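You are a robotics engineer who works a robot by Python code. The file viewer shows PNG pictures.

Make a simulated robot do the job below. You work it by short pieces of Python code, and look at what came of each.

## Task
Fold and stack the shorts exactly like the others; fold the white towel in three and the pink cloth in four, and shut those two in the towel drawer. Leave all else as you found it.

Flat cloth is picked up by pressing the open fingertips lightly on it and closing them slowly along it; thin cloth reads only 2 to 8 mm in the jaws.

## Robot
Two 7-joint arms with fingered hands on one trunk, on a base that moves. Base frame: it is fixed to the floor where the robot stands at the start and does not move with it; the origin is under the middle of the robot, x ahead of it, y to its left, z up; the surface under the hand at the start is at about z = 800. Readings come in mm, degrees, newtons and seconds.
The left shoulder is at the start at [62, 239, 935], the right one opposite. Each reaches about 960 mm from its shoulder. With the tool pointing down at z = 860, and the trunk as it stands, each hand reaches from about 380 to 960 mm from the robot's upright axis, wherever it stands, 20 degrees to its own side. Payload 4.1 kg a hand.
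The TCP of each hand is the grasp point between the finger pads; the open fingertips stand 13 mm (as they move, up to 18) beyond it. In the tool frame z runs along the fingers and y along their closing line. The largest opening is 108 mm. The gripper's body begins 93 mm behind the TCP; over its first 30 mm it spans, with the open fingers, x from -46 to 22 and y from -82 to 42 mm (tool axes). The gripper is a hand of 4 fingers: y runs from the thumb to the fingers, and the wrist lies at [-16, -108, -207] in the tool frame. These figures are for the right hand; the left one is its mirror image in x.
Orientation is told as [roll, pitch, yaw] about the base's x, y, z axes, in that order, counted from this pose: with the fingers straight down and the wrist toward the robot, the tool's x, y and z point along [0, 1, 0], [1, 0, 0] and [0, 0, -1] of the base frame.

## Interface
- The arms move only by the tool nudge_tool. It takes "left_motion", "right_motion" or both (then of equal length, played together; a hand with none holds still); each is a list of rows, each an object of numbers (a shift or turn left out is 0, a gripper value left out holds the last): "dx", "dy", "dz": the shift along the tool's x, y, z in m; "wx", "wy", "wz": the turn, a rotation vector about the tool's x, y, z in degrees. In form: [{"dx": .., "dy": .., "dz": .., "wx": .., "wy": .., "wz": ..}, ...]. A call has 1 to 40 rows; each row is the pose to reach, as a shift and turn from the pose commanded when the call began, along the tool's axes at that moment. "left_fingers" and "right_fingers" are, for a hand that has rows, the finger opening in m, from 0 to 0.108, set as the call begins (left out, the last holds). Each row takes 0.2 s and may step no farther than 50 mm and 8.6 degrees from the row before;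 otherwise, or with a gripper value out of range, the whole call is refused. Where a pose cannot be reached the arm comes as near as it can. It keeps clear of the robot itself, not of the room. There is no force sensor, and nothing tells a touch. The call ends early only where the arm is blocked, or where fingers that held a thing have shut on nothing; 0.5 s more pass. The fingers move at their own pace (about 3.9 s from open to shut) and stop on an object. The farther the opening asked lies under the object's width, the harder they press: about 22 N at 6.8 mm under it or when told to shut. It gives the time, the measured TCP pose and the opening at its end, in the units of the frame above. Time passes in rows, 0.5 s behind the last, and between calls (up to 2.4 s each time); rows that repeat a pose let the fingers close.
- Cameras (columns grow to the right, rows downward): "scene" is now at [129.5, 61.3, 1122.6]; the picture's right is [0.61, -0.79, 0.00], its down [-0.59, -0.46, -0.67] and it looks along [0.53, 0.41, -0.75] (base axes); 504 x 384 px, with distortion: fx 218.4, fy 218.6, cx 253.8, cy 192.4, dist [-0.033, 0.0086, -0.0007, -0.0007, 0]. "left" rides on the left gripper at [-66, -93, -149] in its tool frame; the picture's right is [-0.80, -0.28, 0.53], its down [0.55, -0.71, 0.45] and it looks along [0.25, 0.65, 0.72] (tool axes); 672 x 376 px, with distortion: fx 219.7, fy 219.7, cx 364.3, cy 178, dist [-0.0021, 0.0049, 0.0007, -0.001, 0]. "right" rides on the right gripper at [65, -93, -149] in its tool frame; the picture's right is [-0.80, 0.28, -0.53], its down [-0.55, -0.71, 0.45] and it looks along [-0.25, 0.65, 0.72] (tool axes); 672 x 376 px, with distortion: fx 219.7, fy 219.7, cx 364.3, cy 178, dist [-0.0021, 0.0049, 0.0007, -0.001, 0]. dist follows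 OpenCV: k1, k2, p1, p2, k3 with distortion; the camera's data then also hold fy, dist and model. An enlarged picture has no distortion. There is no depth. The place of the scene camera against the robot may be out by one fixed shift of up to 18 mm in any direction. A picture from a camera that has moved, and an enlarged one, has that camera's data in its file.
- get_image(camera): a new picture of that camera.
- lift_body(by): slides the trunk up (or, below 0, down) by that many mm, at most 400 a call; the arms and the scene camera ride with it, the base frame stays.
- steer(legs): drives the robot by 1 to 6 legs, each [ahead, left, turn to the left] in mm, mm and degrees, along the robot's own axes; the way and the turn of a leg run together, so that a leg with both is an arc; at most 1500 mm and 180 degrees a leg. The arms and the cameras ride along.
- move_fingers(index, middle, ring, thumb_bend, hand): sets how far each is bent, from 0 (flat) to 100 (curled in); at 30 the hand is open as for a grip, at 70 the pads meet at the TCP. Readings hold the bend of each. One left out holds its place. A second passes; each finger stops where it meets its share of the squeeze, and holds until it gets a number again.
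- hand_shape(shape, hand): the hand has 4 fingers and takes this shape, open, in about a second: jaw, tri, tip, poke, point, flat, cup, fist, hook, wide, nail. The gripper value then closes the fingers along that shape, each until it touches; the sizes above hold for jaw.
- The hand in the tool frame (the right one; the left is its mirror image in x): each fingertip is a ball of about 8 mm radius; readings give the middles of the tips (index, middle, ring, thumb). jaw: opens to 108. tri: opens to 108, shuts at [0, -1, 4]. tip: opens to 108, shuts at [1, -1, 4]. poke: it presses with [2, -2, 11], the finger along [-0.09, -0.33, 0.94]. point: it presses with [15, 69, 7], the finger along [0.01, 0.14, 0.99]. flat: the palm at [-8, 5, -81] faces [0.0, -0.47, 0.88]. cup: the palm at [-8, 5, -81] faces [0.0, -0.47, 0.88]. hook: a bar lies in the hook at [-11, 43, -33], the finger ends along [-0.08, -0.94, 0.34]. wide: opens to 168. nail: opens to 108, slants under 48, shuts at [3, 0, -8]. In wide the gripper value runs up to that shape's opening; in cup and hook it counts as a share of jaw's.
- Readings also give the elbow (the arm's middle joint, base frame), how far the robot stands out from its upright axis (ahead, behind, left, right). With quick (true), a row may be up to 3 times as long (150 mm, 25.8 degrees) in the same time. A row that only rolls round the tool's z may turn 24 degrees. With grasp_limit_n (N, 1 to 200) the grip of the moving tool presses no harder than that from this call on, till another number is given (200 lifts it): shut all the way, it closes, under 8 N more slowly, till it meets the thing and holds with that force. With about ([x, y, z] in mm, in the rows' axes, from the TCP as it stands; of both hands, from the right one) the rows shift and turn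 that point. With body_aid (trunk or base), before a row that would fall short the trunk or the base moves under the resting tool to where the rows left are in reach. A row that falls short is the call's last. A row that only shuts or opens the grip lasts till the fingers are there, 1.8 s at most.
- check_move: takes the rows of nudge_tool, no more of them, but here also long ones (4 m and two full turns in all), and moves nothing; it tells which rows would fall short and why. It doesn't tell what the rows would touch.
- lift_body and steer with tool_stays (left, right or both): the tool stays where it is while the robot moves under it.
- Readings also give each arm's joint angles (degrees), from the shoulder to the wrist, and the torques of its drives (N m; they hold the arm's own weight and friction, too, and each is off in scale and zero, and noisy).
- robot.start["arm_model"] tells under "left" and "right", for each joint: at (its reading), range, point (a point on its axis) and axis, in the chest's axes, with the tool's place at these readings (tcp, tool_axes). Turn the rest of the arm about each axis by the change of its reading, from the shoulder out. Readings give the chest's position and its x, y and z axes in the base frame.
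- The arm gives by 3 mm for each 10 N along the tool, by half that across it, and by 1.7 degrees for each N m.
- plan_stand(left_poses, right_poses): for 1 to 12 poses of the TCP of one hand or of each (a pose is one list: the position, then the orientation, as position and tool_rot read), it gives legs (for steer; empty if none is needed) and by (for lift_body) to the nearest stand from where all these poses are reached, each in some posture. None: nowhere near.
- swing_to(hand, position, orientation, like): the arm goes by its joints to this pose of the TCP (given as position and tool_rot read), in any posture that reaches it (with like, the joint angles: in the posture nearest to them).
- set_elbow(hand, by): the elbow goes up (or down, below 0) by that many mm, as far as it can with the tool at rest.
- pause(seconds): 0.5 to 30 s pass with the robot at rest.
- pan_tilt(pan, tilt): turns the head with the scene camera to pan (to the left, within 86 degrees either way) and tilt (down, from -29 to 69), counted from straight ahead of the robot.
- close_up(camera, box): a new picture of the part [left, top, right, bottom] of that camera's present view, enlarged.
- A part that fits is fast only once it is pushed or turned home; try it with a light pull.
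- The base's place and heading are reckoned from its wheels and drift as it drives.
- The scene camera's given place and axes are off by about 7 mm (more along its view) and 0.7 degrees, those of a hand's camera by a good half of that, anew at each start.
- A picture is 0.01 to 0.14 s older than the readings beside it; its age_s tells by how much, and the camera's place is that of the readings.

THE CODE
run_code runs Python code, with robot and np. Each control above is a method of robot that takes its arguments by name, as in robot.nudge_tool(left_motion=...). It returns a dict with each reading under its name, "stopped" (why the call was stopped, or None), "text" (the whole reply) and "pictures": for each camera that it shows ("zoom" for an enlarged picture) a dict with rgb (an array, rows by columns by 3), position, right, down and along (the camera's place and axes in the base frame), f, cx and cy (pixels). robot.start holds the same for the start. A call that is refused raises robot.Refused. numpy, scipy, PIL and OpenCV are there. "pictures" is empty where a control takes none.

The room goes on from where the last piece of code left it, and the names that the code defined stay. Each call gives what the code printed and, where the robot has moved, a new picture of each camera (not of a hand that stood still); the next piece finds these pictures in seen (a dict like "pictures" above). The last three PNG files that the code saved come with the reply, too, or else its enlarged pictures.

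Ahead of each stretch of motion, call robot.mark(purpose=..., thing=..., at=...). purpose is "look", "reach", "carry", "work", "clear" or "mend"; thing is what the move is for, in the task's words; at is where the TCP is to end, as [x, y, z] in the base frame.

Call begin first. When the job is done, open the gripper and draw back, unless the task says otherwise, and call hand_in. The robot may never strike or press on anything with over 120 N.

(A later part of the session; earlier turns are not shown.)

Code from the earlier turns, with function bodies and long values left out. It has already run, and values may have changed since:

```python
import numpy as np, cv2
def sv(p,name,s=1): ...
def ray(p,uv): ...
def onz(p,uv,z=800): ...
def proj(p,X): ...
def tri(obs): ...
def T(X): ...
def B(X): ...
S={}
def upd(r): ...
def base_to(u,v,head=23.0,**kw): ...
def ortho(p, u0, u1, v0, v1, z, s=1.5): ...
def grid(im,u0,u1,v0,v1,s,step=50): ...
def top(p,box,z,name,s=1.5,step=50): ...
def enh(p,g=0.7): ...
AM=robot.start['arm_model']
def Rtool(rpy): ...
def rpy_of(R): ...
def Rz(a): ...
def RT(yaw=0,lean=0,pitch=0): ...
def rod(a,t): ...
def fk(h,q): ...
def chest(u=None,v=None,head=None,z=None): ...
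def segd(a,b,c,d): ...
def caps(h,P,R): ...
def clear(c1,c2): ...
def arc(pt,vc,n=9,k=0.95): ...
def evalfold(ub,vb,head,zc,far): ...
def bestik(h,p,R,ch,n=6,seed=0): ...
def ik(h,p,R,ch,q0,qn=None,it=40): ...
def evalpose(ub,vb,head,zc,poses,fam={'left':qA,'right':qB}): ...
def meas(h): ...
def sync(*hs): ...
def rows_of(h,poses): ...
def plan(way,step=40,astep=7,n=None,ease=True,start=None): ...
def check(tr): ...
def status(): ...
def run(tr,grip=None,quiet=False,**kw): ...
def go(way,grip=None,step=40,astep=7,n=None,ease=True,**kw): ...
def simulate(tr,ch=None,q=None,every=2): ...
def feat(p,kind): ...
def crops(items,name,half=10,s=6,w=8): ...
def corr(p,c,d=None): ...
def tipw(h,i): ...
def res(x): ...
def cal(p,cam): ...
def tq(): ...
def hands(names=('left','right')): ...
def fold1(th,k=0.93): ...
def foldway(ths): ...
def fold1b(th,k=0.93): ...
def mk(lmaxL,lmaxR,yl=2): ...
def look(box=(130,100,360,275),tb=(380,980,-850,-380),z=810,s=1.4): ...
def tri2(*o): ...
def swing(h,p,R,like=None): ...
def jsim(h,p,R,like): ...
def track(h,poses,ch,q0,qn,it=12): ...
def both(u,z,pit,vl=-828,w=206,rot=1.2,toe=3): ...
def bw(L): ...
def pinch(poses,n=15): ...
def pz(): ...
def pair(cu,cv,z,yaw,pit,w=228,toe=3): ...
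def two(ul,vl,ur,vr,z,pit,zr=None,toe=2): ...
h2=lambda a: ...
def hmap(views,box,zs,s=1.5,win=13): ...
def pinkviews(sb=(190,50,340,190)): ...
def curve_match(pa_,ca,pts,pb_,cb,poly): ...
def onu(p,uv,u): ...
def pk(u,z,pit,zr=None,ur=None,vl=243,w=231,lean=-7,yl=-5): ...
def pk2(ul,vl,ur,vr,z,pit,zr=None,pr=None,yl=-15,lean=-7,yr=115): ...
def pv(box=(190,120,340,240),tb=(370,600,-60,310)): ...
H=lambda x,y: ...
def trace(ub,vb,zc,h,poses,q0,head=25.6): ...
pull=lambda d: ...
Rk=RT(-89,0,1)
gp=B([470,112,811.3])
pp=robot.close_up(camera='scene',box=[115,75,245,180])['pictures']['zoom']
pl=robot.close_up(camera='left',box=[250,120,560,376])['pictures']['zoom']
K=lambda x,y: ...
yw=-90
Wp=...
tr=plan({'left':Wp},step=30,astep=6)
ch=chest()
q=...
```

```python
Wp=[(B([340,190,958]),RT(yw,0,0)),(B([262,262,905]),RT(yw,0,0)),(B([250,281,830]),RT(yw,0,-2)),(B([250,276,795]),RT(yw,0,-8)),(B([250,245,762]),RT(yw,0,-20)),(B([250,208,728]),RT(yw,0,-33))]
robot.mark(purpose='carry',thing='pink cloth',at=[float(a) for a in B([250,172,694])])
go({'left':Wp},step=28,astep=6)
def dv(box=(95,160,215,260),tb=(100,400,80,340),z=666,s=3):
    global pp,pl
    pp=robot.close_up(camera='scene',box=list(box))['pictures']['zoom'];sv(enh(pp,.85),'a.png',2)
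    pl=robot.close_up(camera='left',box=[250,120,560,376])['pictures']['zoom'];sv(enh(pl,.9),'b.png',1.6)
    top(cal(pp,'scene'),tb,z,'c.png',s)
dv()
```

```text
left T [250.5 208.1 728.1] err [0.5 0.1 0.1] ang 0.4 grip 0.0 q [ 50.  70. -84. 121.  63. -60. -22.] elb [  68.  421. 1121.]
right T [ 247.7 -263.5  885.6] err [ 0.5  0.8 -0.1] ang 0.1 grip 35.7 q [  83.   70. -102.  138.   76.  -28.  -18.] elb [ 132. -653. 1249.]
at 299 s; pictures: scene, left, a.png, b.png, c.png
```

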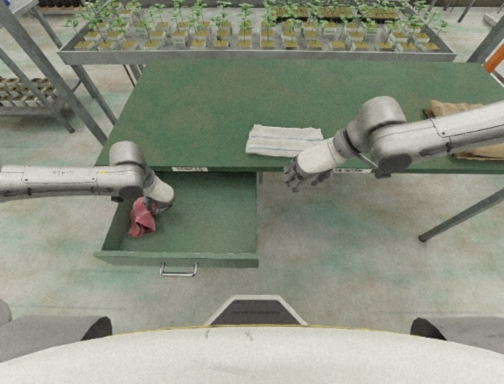

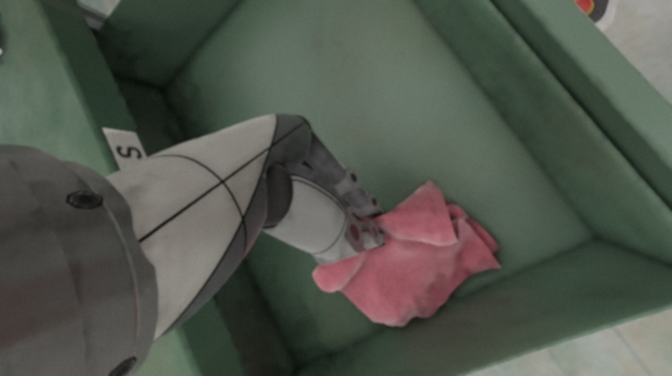

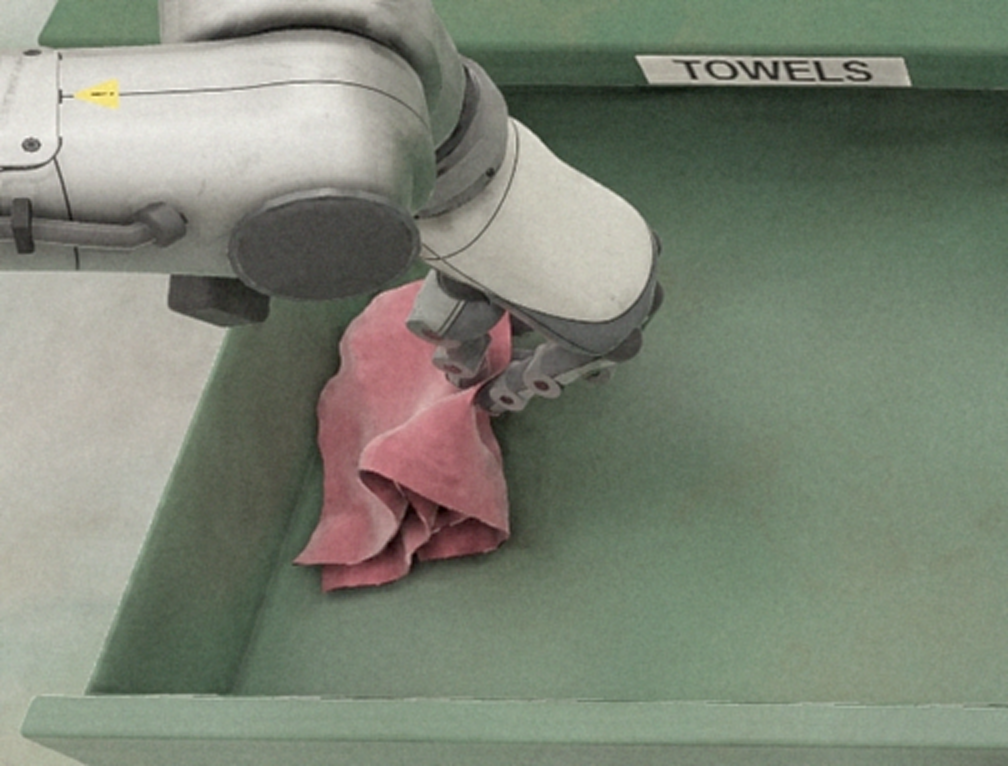

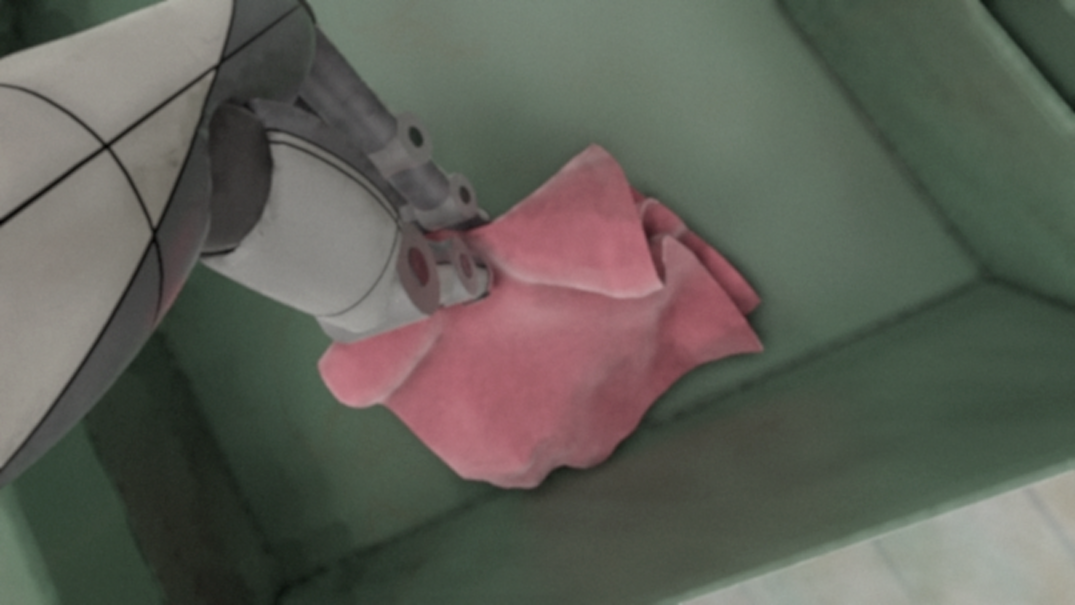

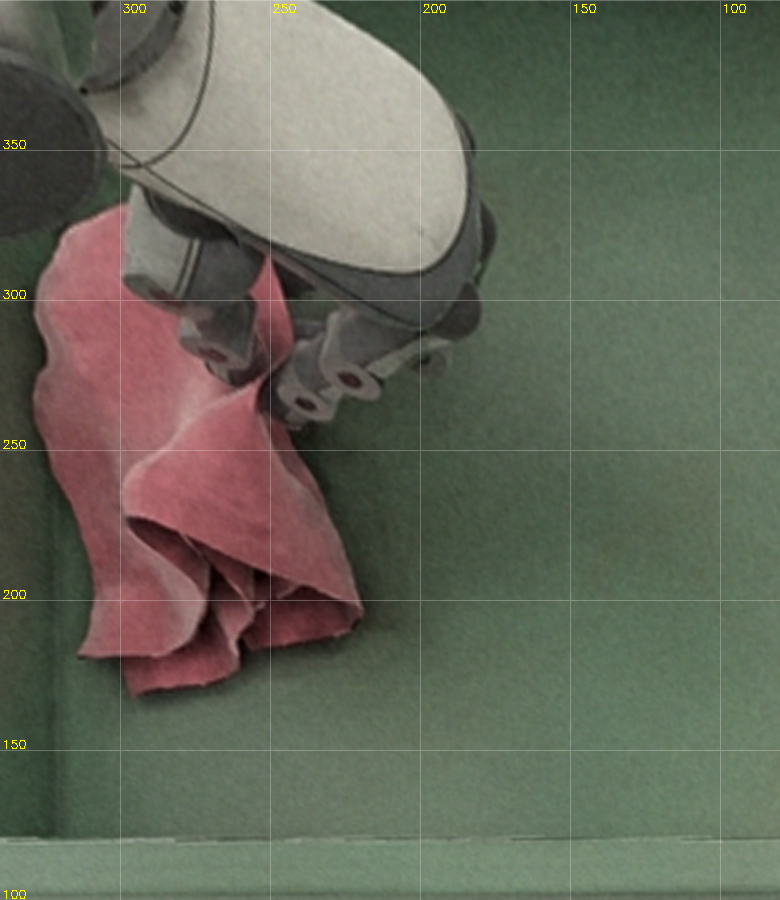

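```python
Wp=[(B([250,182,706]),RT(yw,0,-41)),(B([250,160,691]),RT(yw,0,-46))]
go({'left':Wp},step=16,astep=5)
dv()
```

```text
left T [250.1 160.4 690.4] err [ 0.1  0.4 -0.6] ang 0.1 grip 0.0 q [ 52.  55. -90. 116.  54. -75. -10.] elb [ 120.  361. 1062.]
right T [ 247.8 -263.7  885.6] err [ 0.6  0.5 -0.1] ang 0.1 grip 35.7 q [  83.   70. -102.  138.   76.  -28.  -18.] elb [ 132. -653. 1249.]
at 301 s; pictures: scene, left, a.png, b.png, c.png
```

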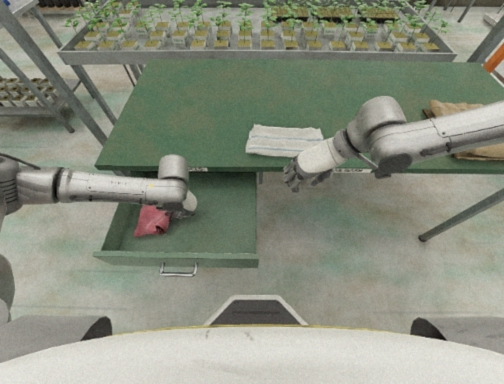

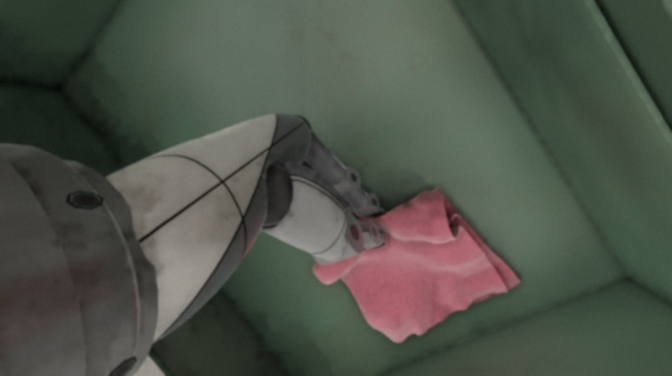

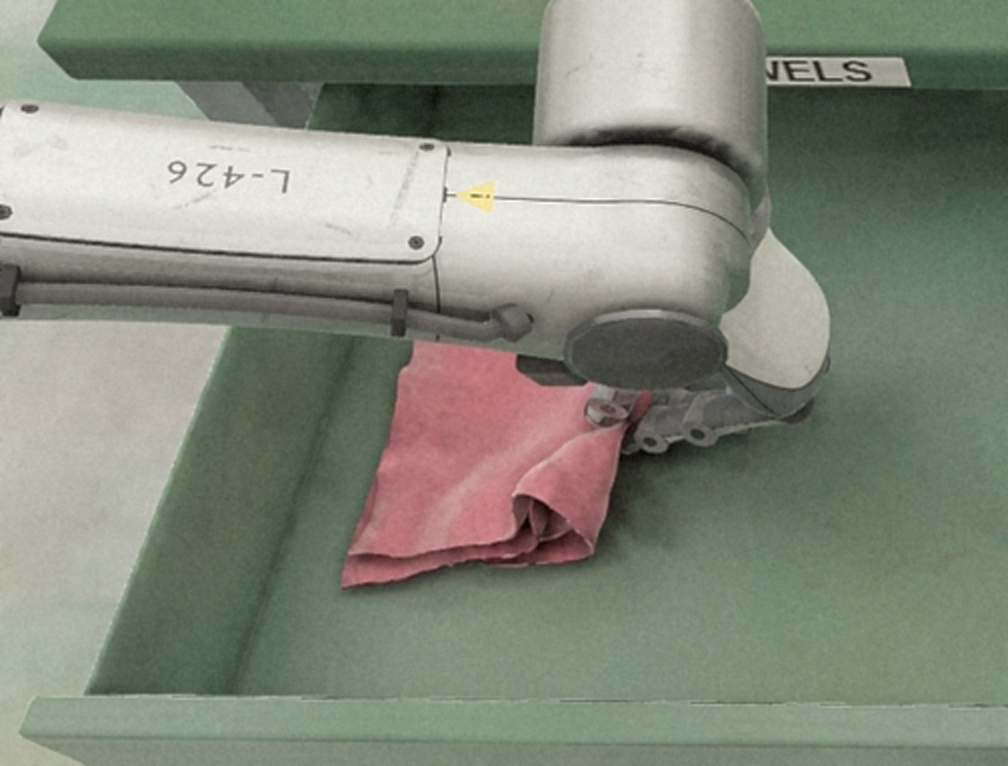

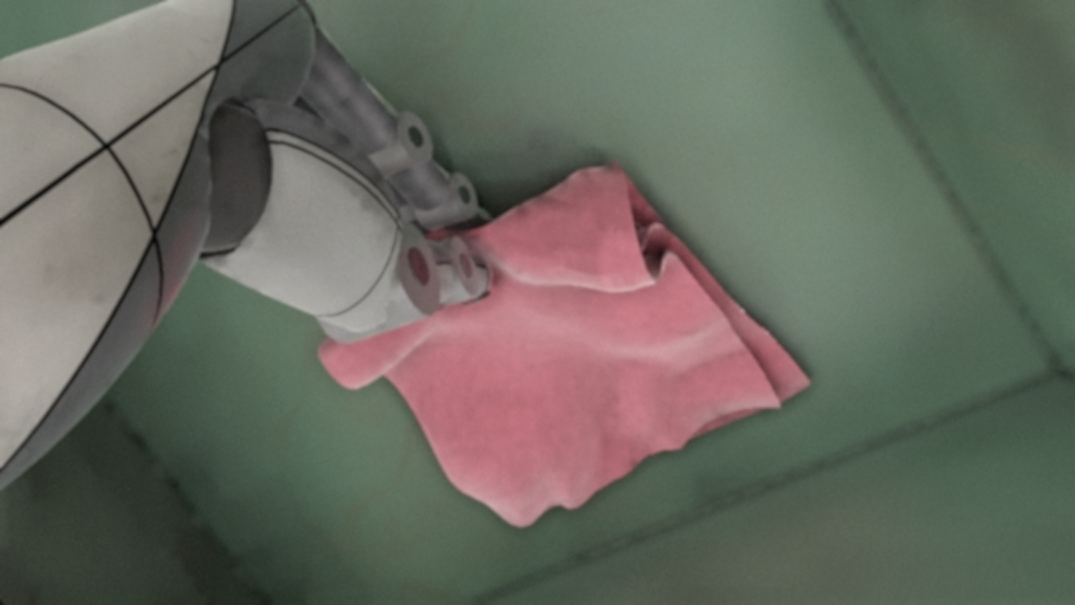

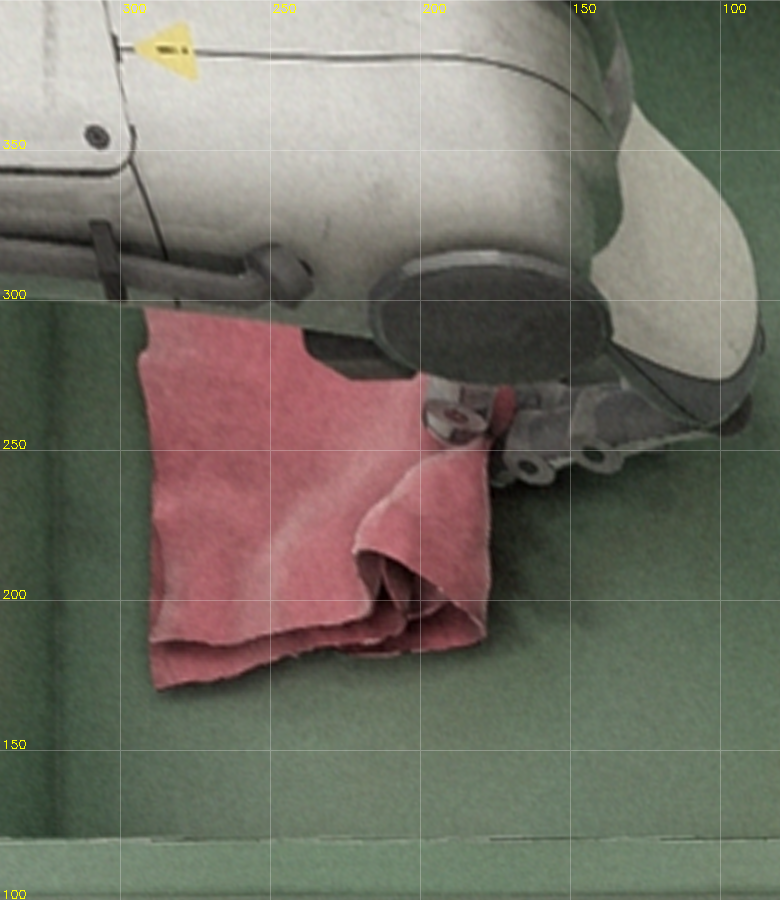

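```python
Rr=RT(yw,0,-46)
robot.mark(purpose='clear',thing='pink cloth',at=[float(a) for a in B([250,85,790])])
run({'left':[(B([250,160,692]),Rr),(B([250,160,694]),Rr),(B([250,159,696]),Rr),(B([250,158,697]),Rr),(B([250,156,698]),Rr),(B([250,153,698]),Rr)]},{'left':32},quiet=True)
go({'left':[(B([250,118,702]),Rr),(B([250,98,735]),RT(yw,0,-34)),(B([250,85,790]),RT(yw+8,0,-12))]},step=25,astep=7)
dv()
```

```text
left T [250.7  85.8 789.7] err [ 0.7  0.8 -0.3] ang 0.3 grip 32.2 q [ 49.  69. -73. 129.  70. -51. -12.] elb [  68.  421. 1116.]
right T [ 247.8 -263.5  885.6] err [ 0.6  0.7 -0.1] ang 0.1 grip 35.7 q [  83.   70. -102.  138.   77.  -28.  -18.] elb [ 132. -653. 1249.]
at 305 s; pictures: scene, left, a.png, b.png, c.png
```

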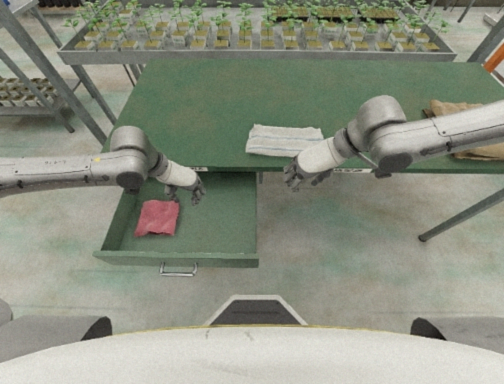

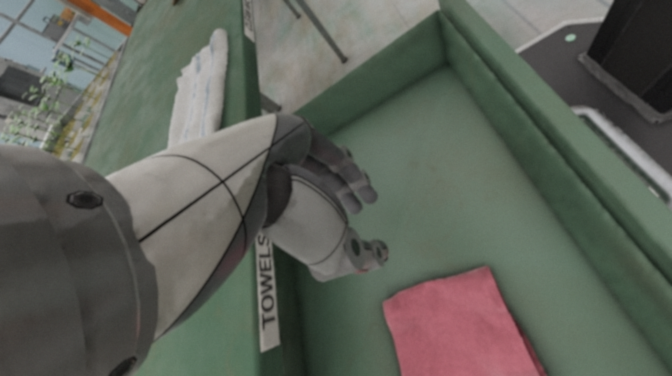

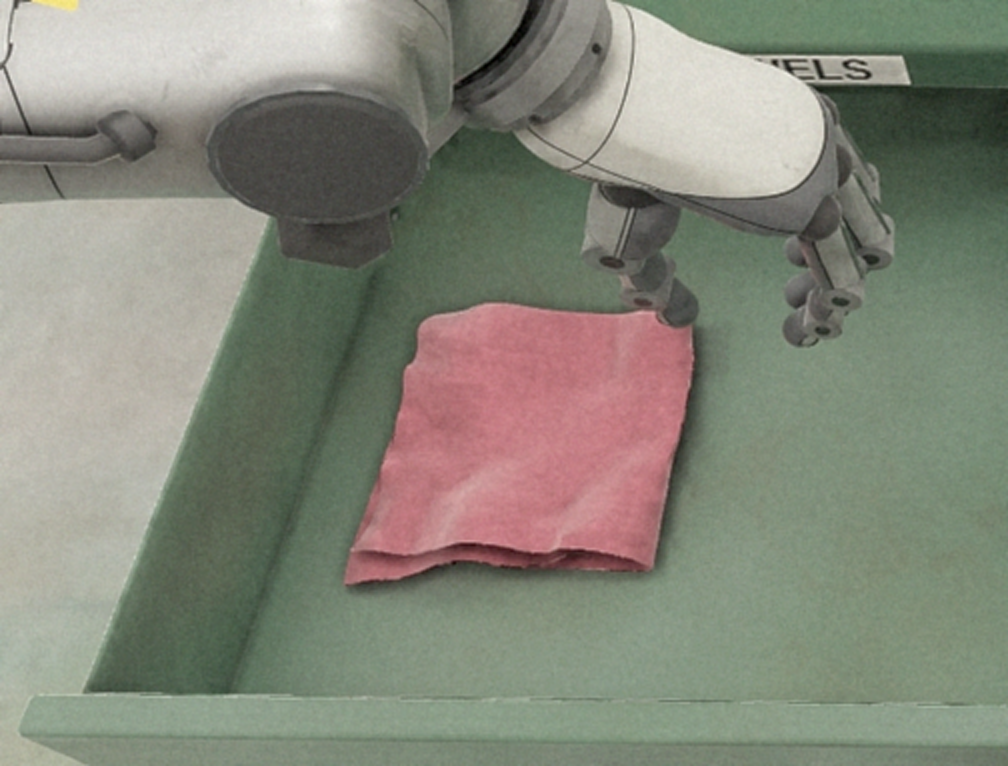

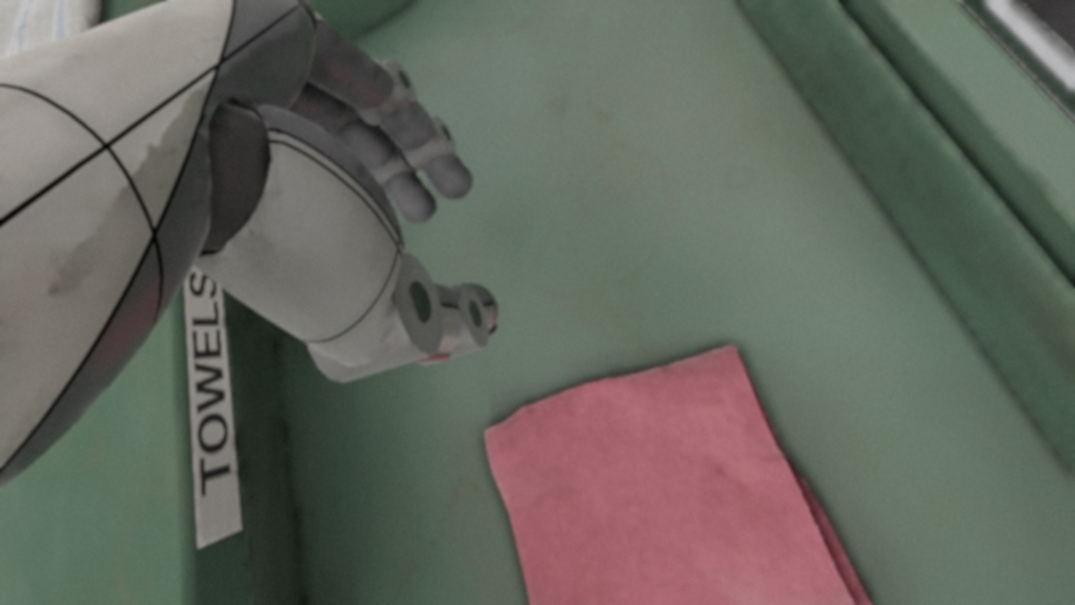

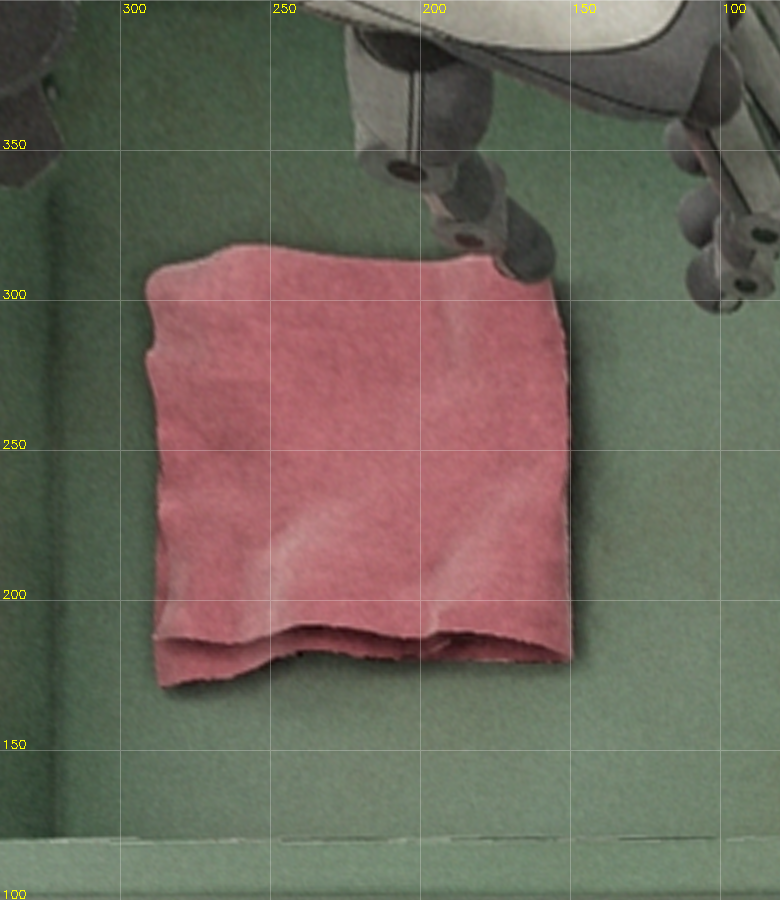

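```python
sv(enh(robot.close_up(camera='scene',box=[130,196,186,240])['pictures']['zoom'],.7),'a.png',2)
pt=robot.close_up(camera='scene',box=[238,110,334,170])['pictures']['zoom'];sv(pt,'b.png',2)
sv(robot.close_up(camera='left',box=[120,10,300,170])['pictures']['zoom'],'c.png',1.6)
```

```text
at 305 s; pictures: a.png, b.png, c.png
```

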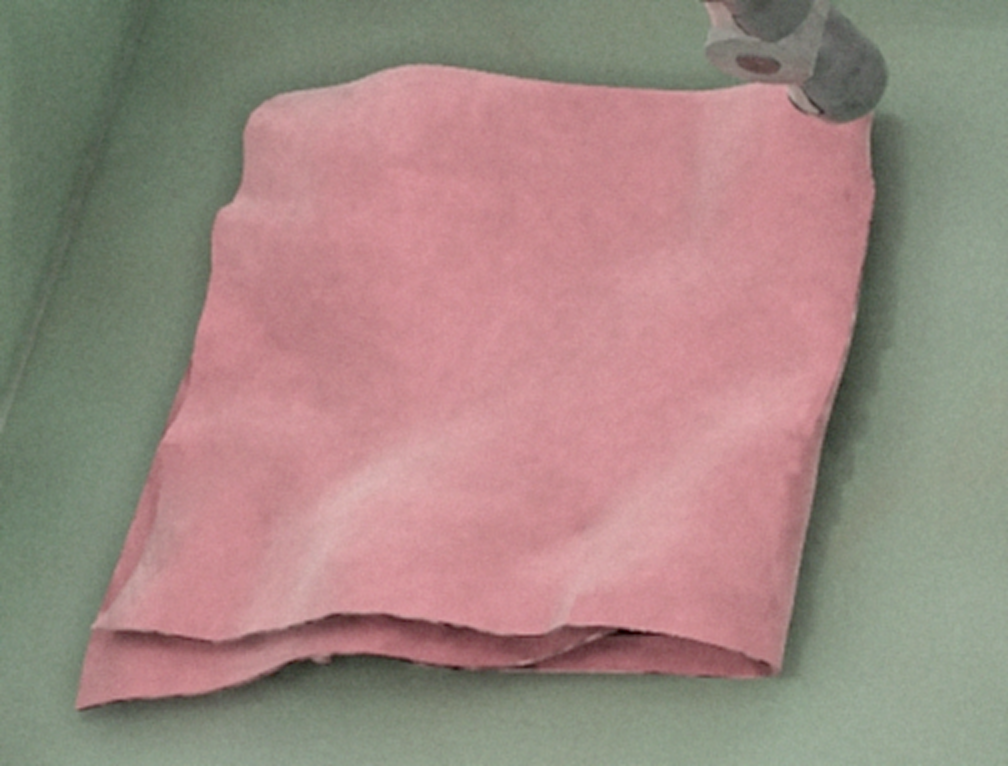

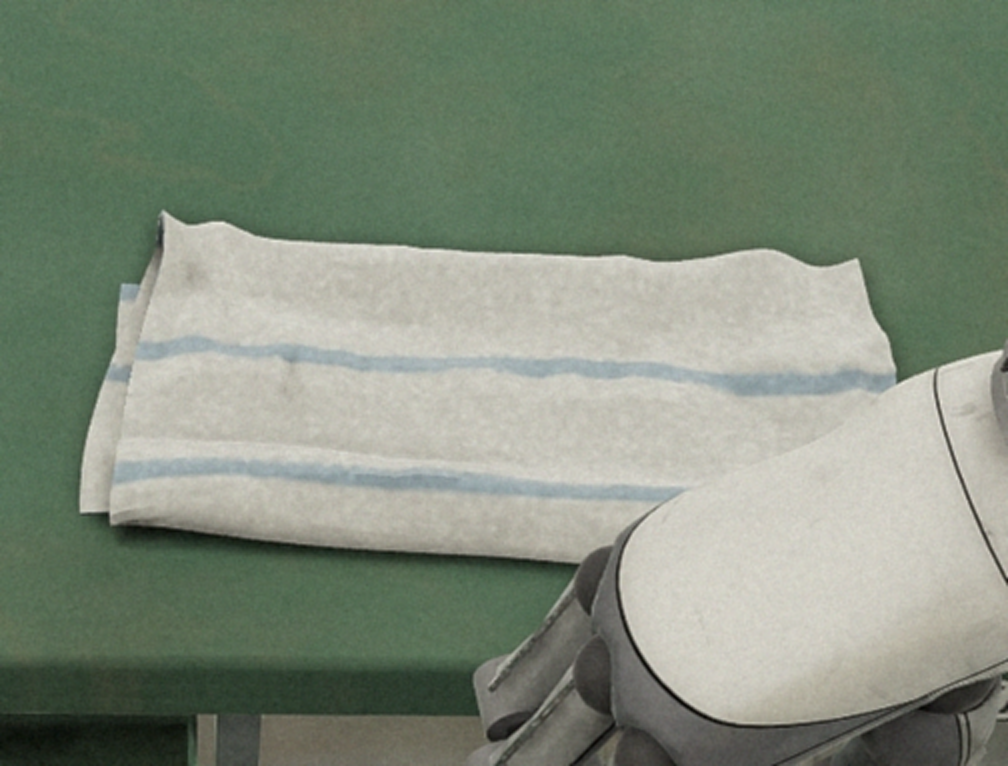

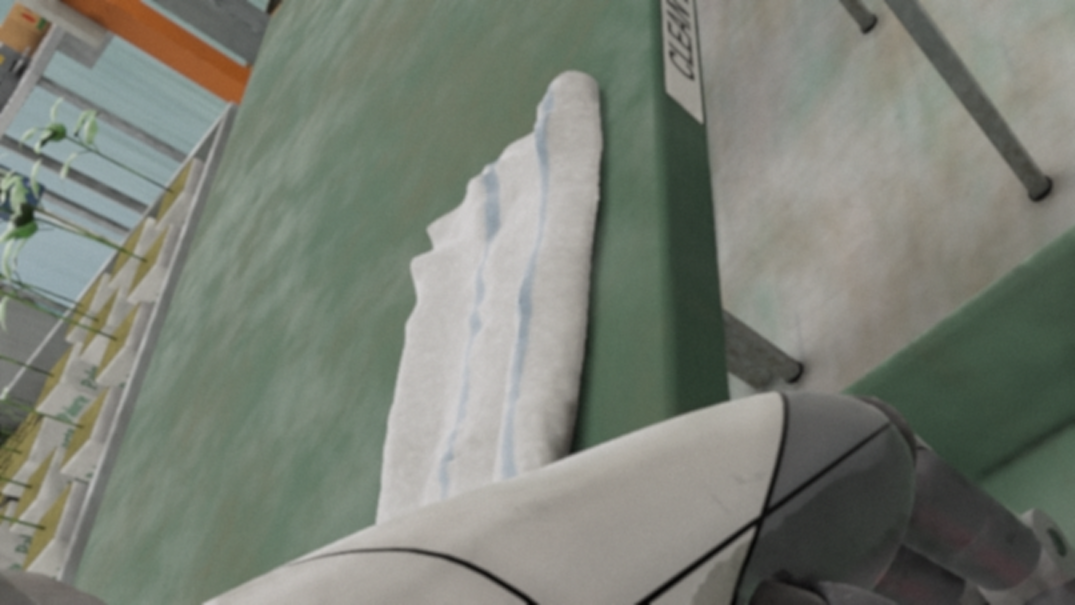

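```python
pr=robot.close_up(camera='right',box=[330,60,442,150])['pictures']['zoom'];sv(enh(pr,.9),'a.png',2)
pl=robot.close_up(camera='left',box=[370,250,570,376])['pictures']['zoom'];sv(enh(pl,.8),'b.png',1.6)
old=cal(robot.close_up(camera='scene',box=[115,75,245,180])['pictures']['zoom'],'scene')
for q in[(605,405),(590,465),(545,495),(520,520)]:
    print(q,[T(onz(old,[H(*q)],z))[0].round().tolist() for z in(825,840,860)])
# averaged scene zoom for less grain
ims=[robot.close_up(camera='scene',box=[116,190,200,254])['pictures']['zoom']['rgb'].astype(float) for i in range(6)]
m=np.mean(ims,0);print(np.abs(ims[0]-ims[1]).mean())
g=m.sum(2);g=np.clip((g-np.percentile(g,1))/(np.percentile(g,99.8)-np.percentile(g,1)),0,1)
sv(np.dstack([g*255]*3).astype(np.uint8)[40:300,60:440],'c.png',3)
```

```text
(605, 405) [[522.0, 100.0, 825.0], [505.0, 94.0, 840.0], [483.0, 85.0, 860.0]]
(590, 465) [[480.0, 100.0, 825.0], [464.0, 94.0, 840.0], [443.0, 85.0, 860.0]]
(545, 495) [[459.0, 119.0, 825.0], [444.0, 112.0, 840.0], [424.0, 103.0, 860.0]]
(520, 520) [[442.0, 128.0, 825.0], [428.0, 121.0, 840.0], [408.0, 111.0, 860.0]]
2.8909455427079447
at 305 s; pictures: a.png, b.png, c.png
```

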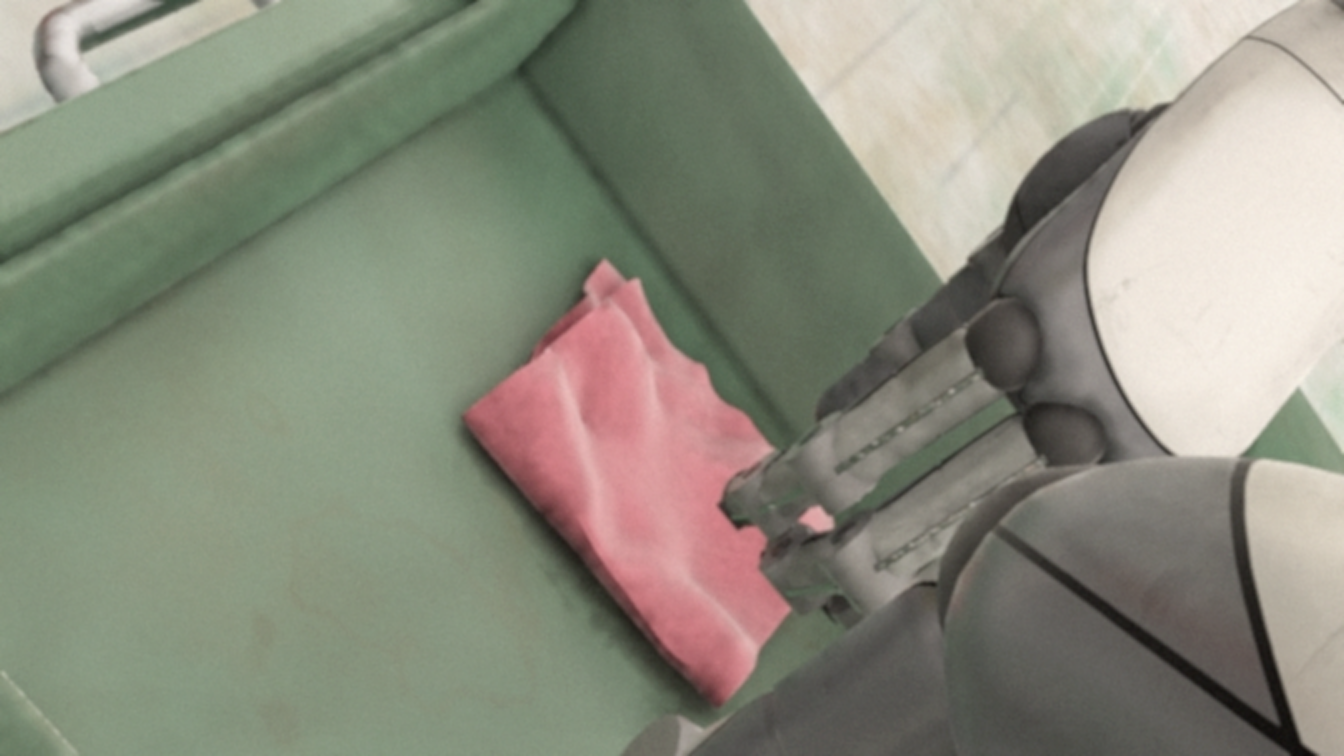

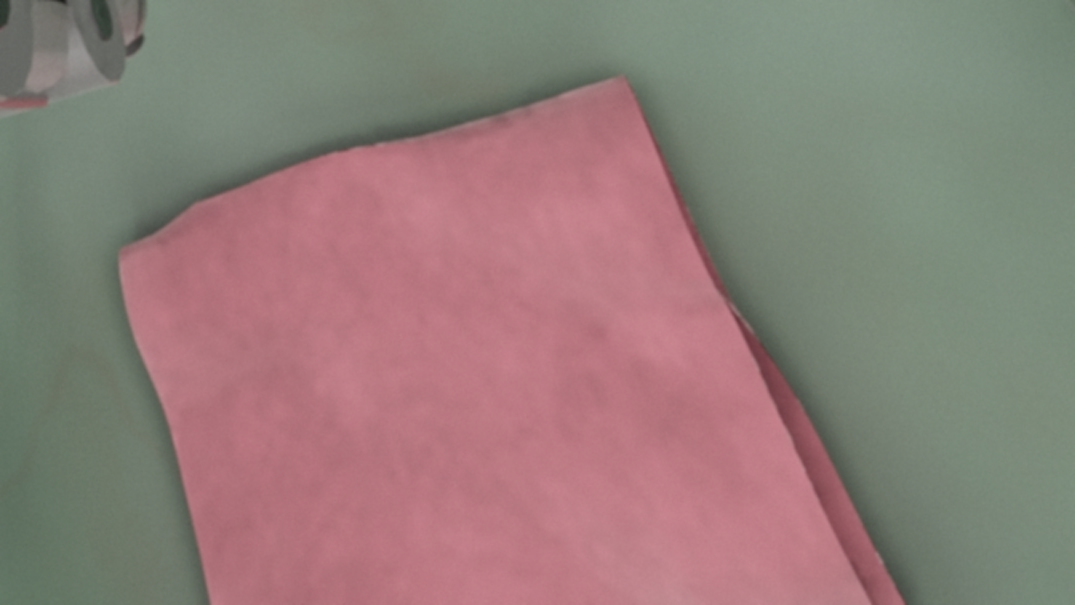

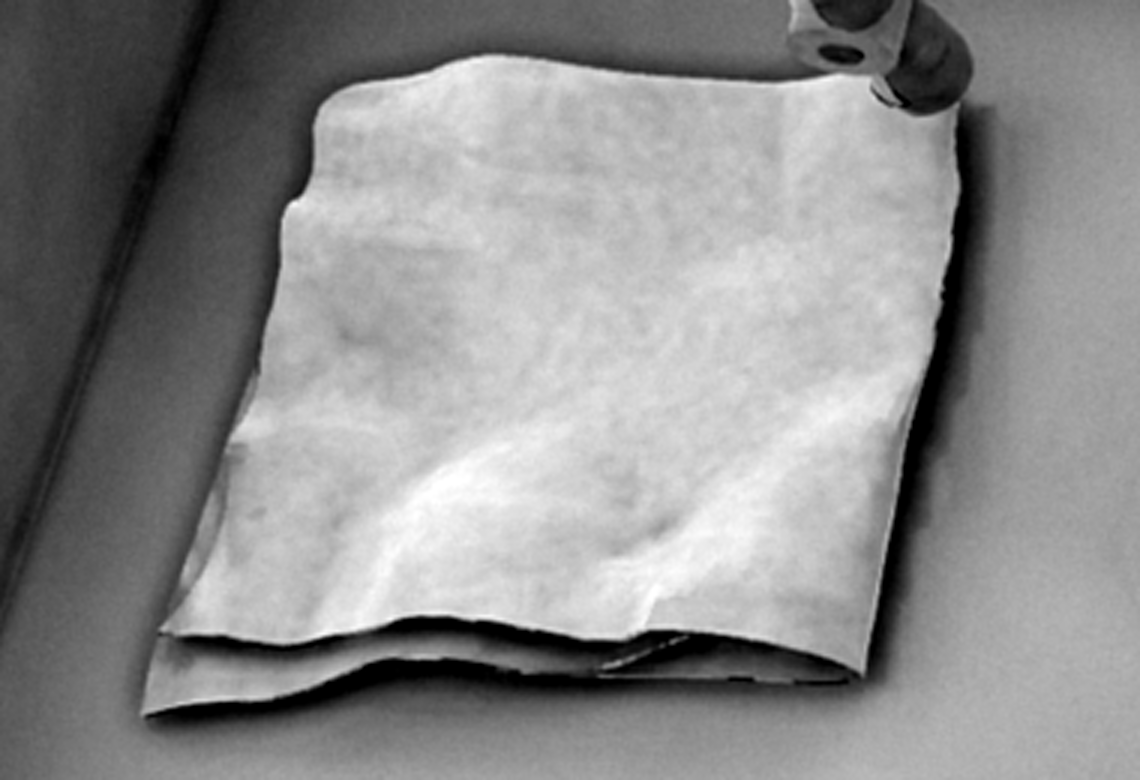

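```python
pz_=robot.close_up(camera='scene',box=[130,196,186,240])['pictures']['zoom']
for n,a,b in[('L2 corner',(78,709),(605,259)),('L1 corner',(93,628),(637,279)),('L1 ridge',(340,614),(606,302)),('L2 bump',(340,654),(585,289)),('crease near',(778,672),(464,417)),('L1 ridge2',(600,625),(549,348)),('left wave',(218,212),(745,412)),('left wave2',(165,440),(702,364)),('far bump',(420,66),(822,507))]:
    print(n,end=' ');tri2((pz_,'scene',H(*a)),(pr,'right',H(*b)))
c=cal(pt,'scene')
print('towel',T(onz(c,[H(112,524),H(80,512),H(120,284),H(163,211),H(270,238),H(620,256),H(859,259),H(896,380),H(300,543),H(600,563)],808)).round())
```

```text
L2 corner [174.3 290.1 661.2] [1.9 1.9]
L1 corner [188.  287.8 668.3] [1.3 1.3]
L1 ridge [185.8 231.1 684.4] [1.8 1.8]
L2 bump [178.1 229.9 681.9] [1.4 1.4]
crease near [182.8 151.  664.2] [1.9 1.9]
L1 ridge2 [183.7 178.7 687.4] [2.5 2.5]
left wave [259.2 273.  686.5] [10.5 10.5]
left wave2 [227.4 284.  670.8] [0.9 0.9]
far bump [292.4 234.9 703.9] [3.3 3.3]
towel [[ 426. -105.  808.]
 [ 431.  -94.  808.]
 [ 541. -105.  808.]
 [ 579. -120.  808.]
 [ 565. -159.  808.]
 [ 557. -285.  808.]
 [ 556. -371.  808.]
 [ 496. -375.  808.]
 [ 418. -167.  808.]
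 [ 411. -265.  808.]]
at 305 s; pictures: 463_zoom.png
```

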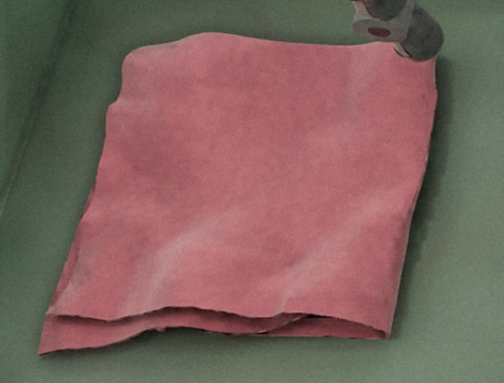

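```python
robot.mark(purpose='reach',thing='white towel',at=[float(a) for a in B([440,-127,813])])
go({'left':[(B([262,70,835]),RT(-74,0,-6)),(B([300,40,875]),RT(-58,0,0))]},{'left':50},step=35)
def avg(cam,box,n=5):
    P=[robot.close_up(camera=cam,box=list(box))['pictures']['zoom'] for i in range(n)]
    p=dict(P[0]);p['rgb']=np.mean([a['rgb'].astype(float) for a in P],0).astype(np.uint8);return p
pz_=avg('scene',[126,192,190,240]);sv(enh(pz_,.75),'a.png',2)
pr=avg('right',[350,75,430,150]);sv(enh(pr,.9),'b.png',2)
```

```text
left T [300.2  40.6 875.1] err [0.2 0.6 0.1] ang 0.3 grip 48.1 q [ 47.  70. -63. 133.  60. -48.  19.] elb [  62.  424. 1118.]
right T [ 247.8 -263.5  885.5] err [ 0.6  0.7 -0.2] ang 0.1 grip 35.7 q [  83.   70. -102.  138.   77.  -28.  -18.] elb [ 132. -653. 1249.]
at 307 s; pictures: scene, left, a.png, b.png
```

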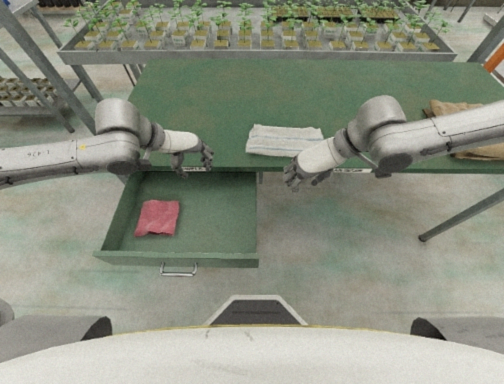

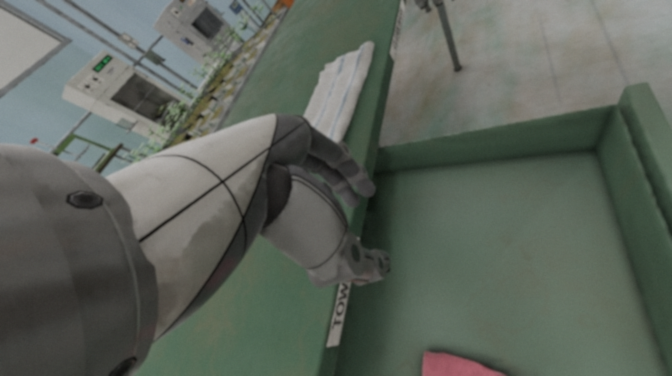

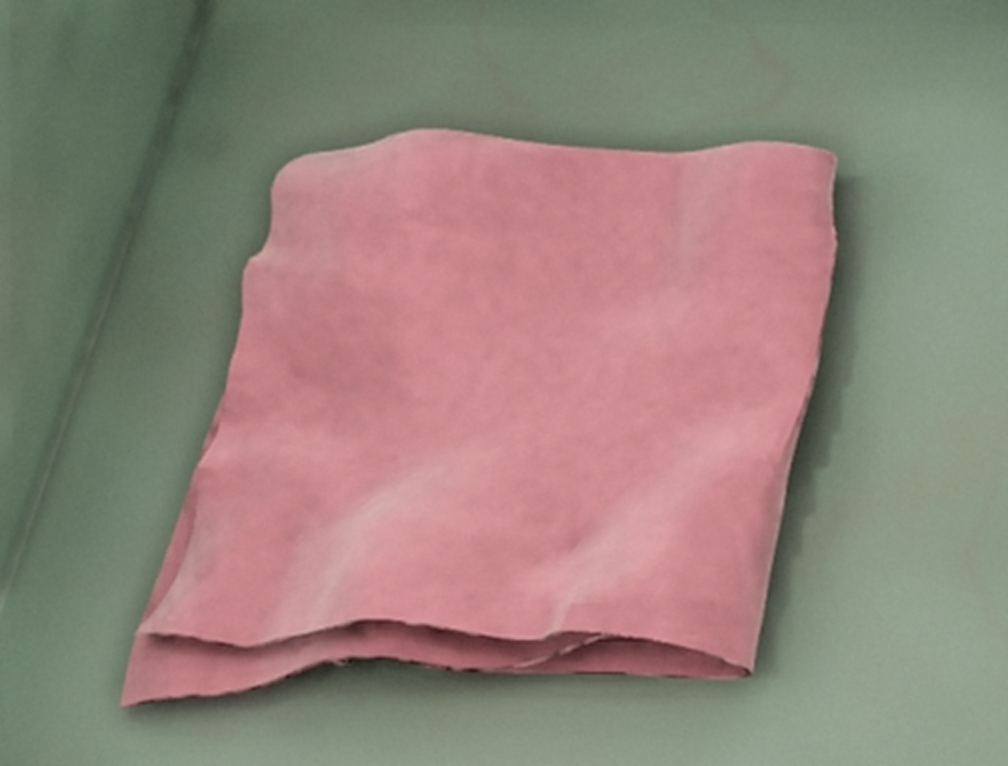

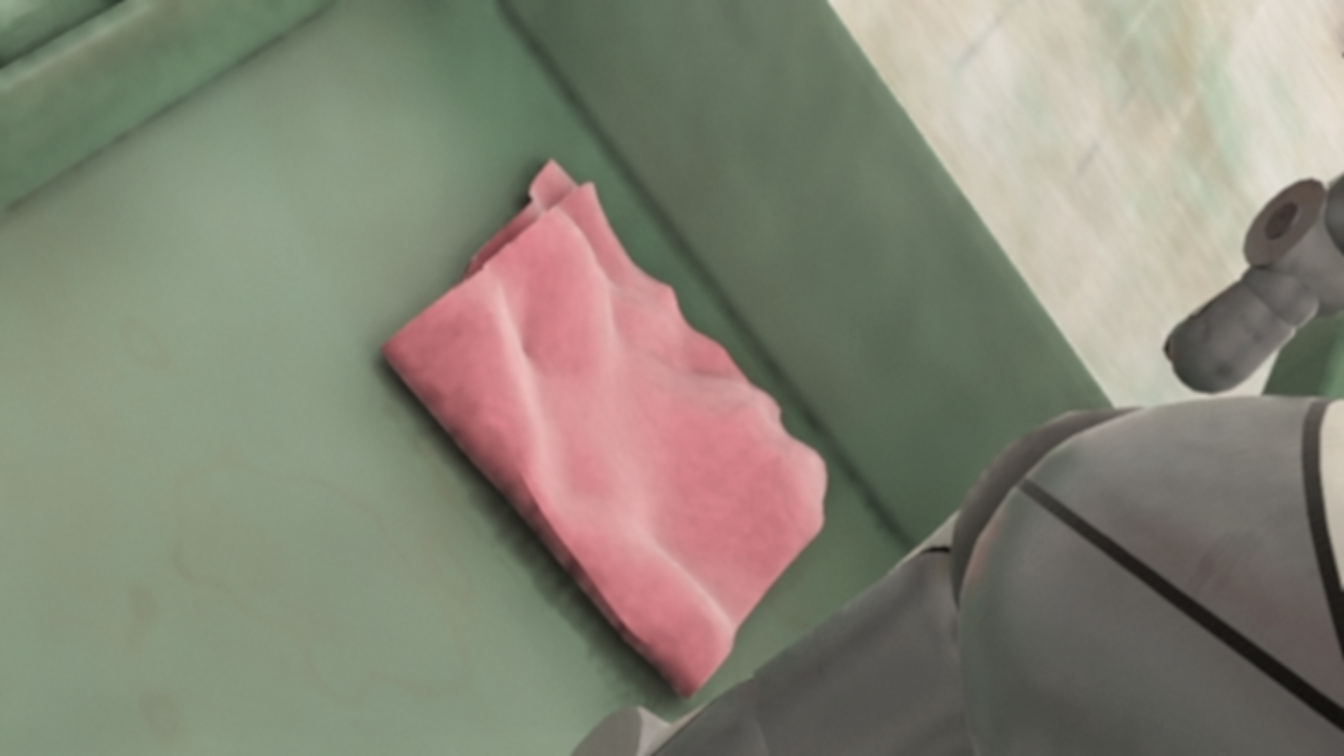

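```python
for n,a,b in[('L2 corner',(121,706),(552,159)),('crease near',(751,671),(383,352)),('crease far',(836,153),(692,696)),('far ridge',(770,143),(735,634)),('far bump',(425,128),(822,528)),('far left',(285,163),(826,462)),('left wave',(245,262),(779,406)),('left wave b',(245,262),(725,350)),('left wave2',(197,467),(671,289))]:
    print(n,end=' ');tri2((pz_,'scene',H(*a)),(pr,'right',H(*b)))
```

```text
L2 corner [174.3 290.5 661.1] [1.7 1.7]
crease near [183.5 151.1 663.6] [1.8 1.8]
crease far [312.  155.7 669.6] [1.1 1.1]
far ridge [305.  164.8 687.2] [1.5 1.5]
far bump [311.7 251.1 680.3] [1.3 1.3]
far left [301.8 282.7 678.4] [0.5 0.5]
left wave [278.5 287.5 673.9] [1.4 1.4]
left wave b [261.2 275.7 684.2] [9.4 9.4]
left wave2 [228.3 285.9 669.3] [1.6 1.6]
at 307 s; pictures: none, as the robot has not moved
```

```python
GL,GR=two(444,-127,431,-331,838,3,toe=5)
Wl=[(B([360,-30,882]),RT(-35,0,2)),(B([425,-110,868]),RT(-13,0,3)),GL]
Wr=[(B([310,-310,890]),RT(62,0,4)),(B([400,-335,872]),RT(18,0,3)),GR]
tr=plan({'left':Wl,'right':Wr},step=40,astep=8);print(len(tr['left']));c_=check(tr)
ch=chest();q={h:np.array(S[h+'_joint angles']) for h in tr}
for i in range(len(tr['left'])):
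    cp={}
    for h in tr:
        p,R=tr[h][i];q[h],e,P=ik(h,p,R,ch,q[h],it=25);cp[h]=caps(h,P,R)
    print(i,q['left'].round(),q['right'].round(),round(clear(cp['left'],cp['right'])))
```

```text
14
check: every row is in reach
left fingertips at the last pose, as now bent (base frame): [[490.0, 79.0, 836.0], [483.0, 97.0, 835.0], [479.0, 114.0, 840.0], [423.0, 71.0, 833.0]]
right fingertips at the last pose, as now bent (base frame): [[551.0, -92.0, 835.0], [560.0, -109.0, 835.0], [567.0, -125.0, 839.0], [509.0, -126.0, 834.0]]
0 [ 47.  68. -62. 132.  57. -49.  22.] [  81.   71. -100.  137.   76.  -29.  -15.] 238
1 [ 47.  65. -61. 131.  52. -53.  29.] [ 78.  73. -97. 136.  73. -28.  -7.] 234
2 [ 47.  61. -61. 130.  48. -56.  35.] [ 75.  74. -95. 135.  69. -28.   0.] 230
3 [ 47.  58. -61. 129.  44. -60.  41.] [ 71.  75. -92. 134.  66. -28.   9.] 224
4 [ 48.  54. -61. 127.  40. -64.  46.] [ 68.  76. -89. 132.  61. -29.  17.] 218
5 [ 48.  51. -61. 125.  37. -67.  51.] [ 64.  75. -85. 131.  55. -31.  28.] 210
6 [ 50.  47. -62. 123.  34. -70.  55.] [ 61.  74. -82. 130.  48. -35.  38.] 200
7 [ 51.  44. -63. 120.  32. -73.  59.] [ 59.  73. -79. 129.  42. -40.  47.] 181
8 [ 52.  40. -64. 117.  30. -76.  63.] [ 57.  71. -77. 127.  38. -45.  55.] 154
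9 [ 53.  37. -65. 114.  28. -78.  66.] [ 56.  68. -76. 125.  35. -51.  62.] 119
10 [ 54.  34. -66. 111.  26. -79.  70.] [ 55.  65. -75. 123.  32. -56.  69.] 85
11 [ 55.  32. -67. 108.  25. -79.  72.] [ 54.  61. -74. 120.  29. -62.  76.] 54
12 [ 55.  31. -68. 105.  24. -79.  74.] [ 54.  58. -74. 117.  27. -66.  80.] 31
13 [ 55.  30. -69. 103.  23. -78.  74.] [ 53.  56. -74. 116.  26. -68.  82.] 20
at 307 s; pictures: scene
```

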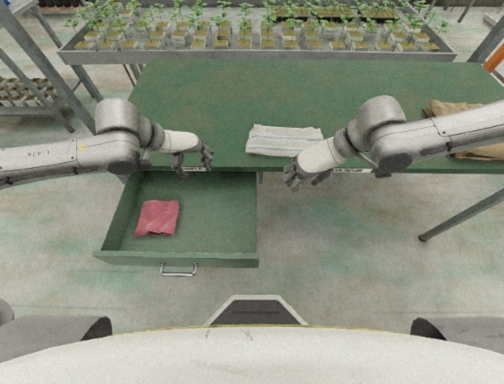

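```python
robot.mark(purpose='reach',thing='white towel',at=[float(a) for a in B([444,-127,813])])
run(tr,{'left':52,'right':52})
def tv(box=(225,105,345,195)):
    global pt,pl,pr
    pt=robot.close_up(camera='scene',box=list(box))['pictures']['zoom'];sv(pt,'a.png',2)
    pl=robot.close_up(camera='left',box=[280,60,672,330])['pictures']['zoom'];sv(pl,'b.png',1.6)
    pr=robot.close_up(camera='right',box=[56,60,448,330])['pictures']['zoom'];sv(pr,'c.png',1.6)
tv()
```

```text
left T [ 444.1 -127.2  837.8] err [ 0.1 -0.2 -0.2] ang 0.2 grip 49.9 q [ 53.  28. -65. 103.  22. -80.  71.] elb [180. 211. 995.]
right T [ 431.  -331.2  837.2] err [-0.  -0.2 -0.8] ang 0.2 grip 49.3 q [ 55.  57. -76. 116.  26. -67.  84.] elb [ 133. -636. 1091.]
at 310 s; pictures: scene, right, left, a.png, b.png, c.png
```

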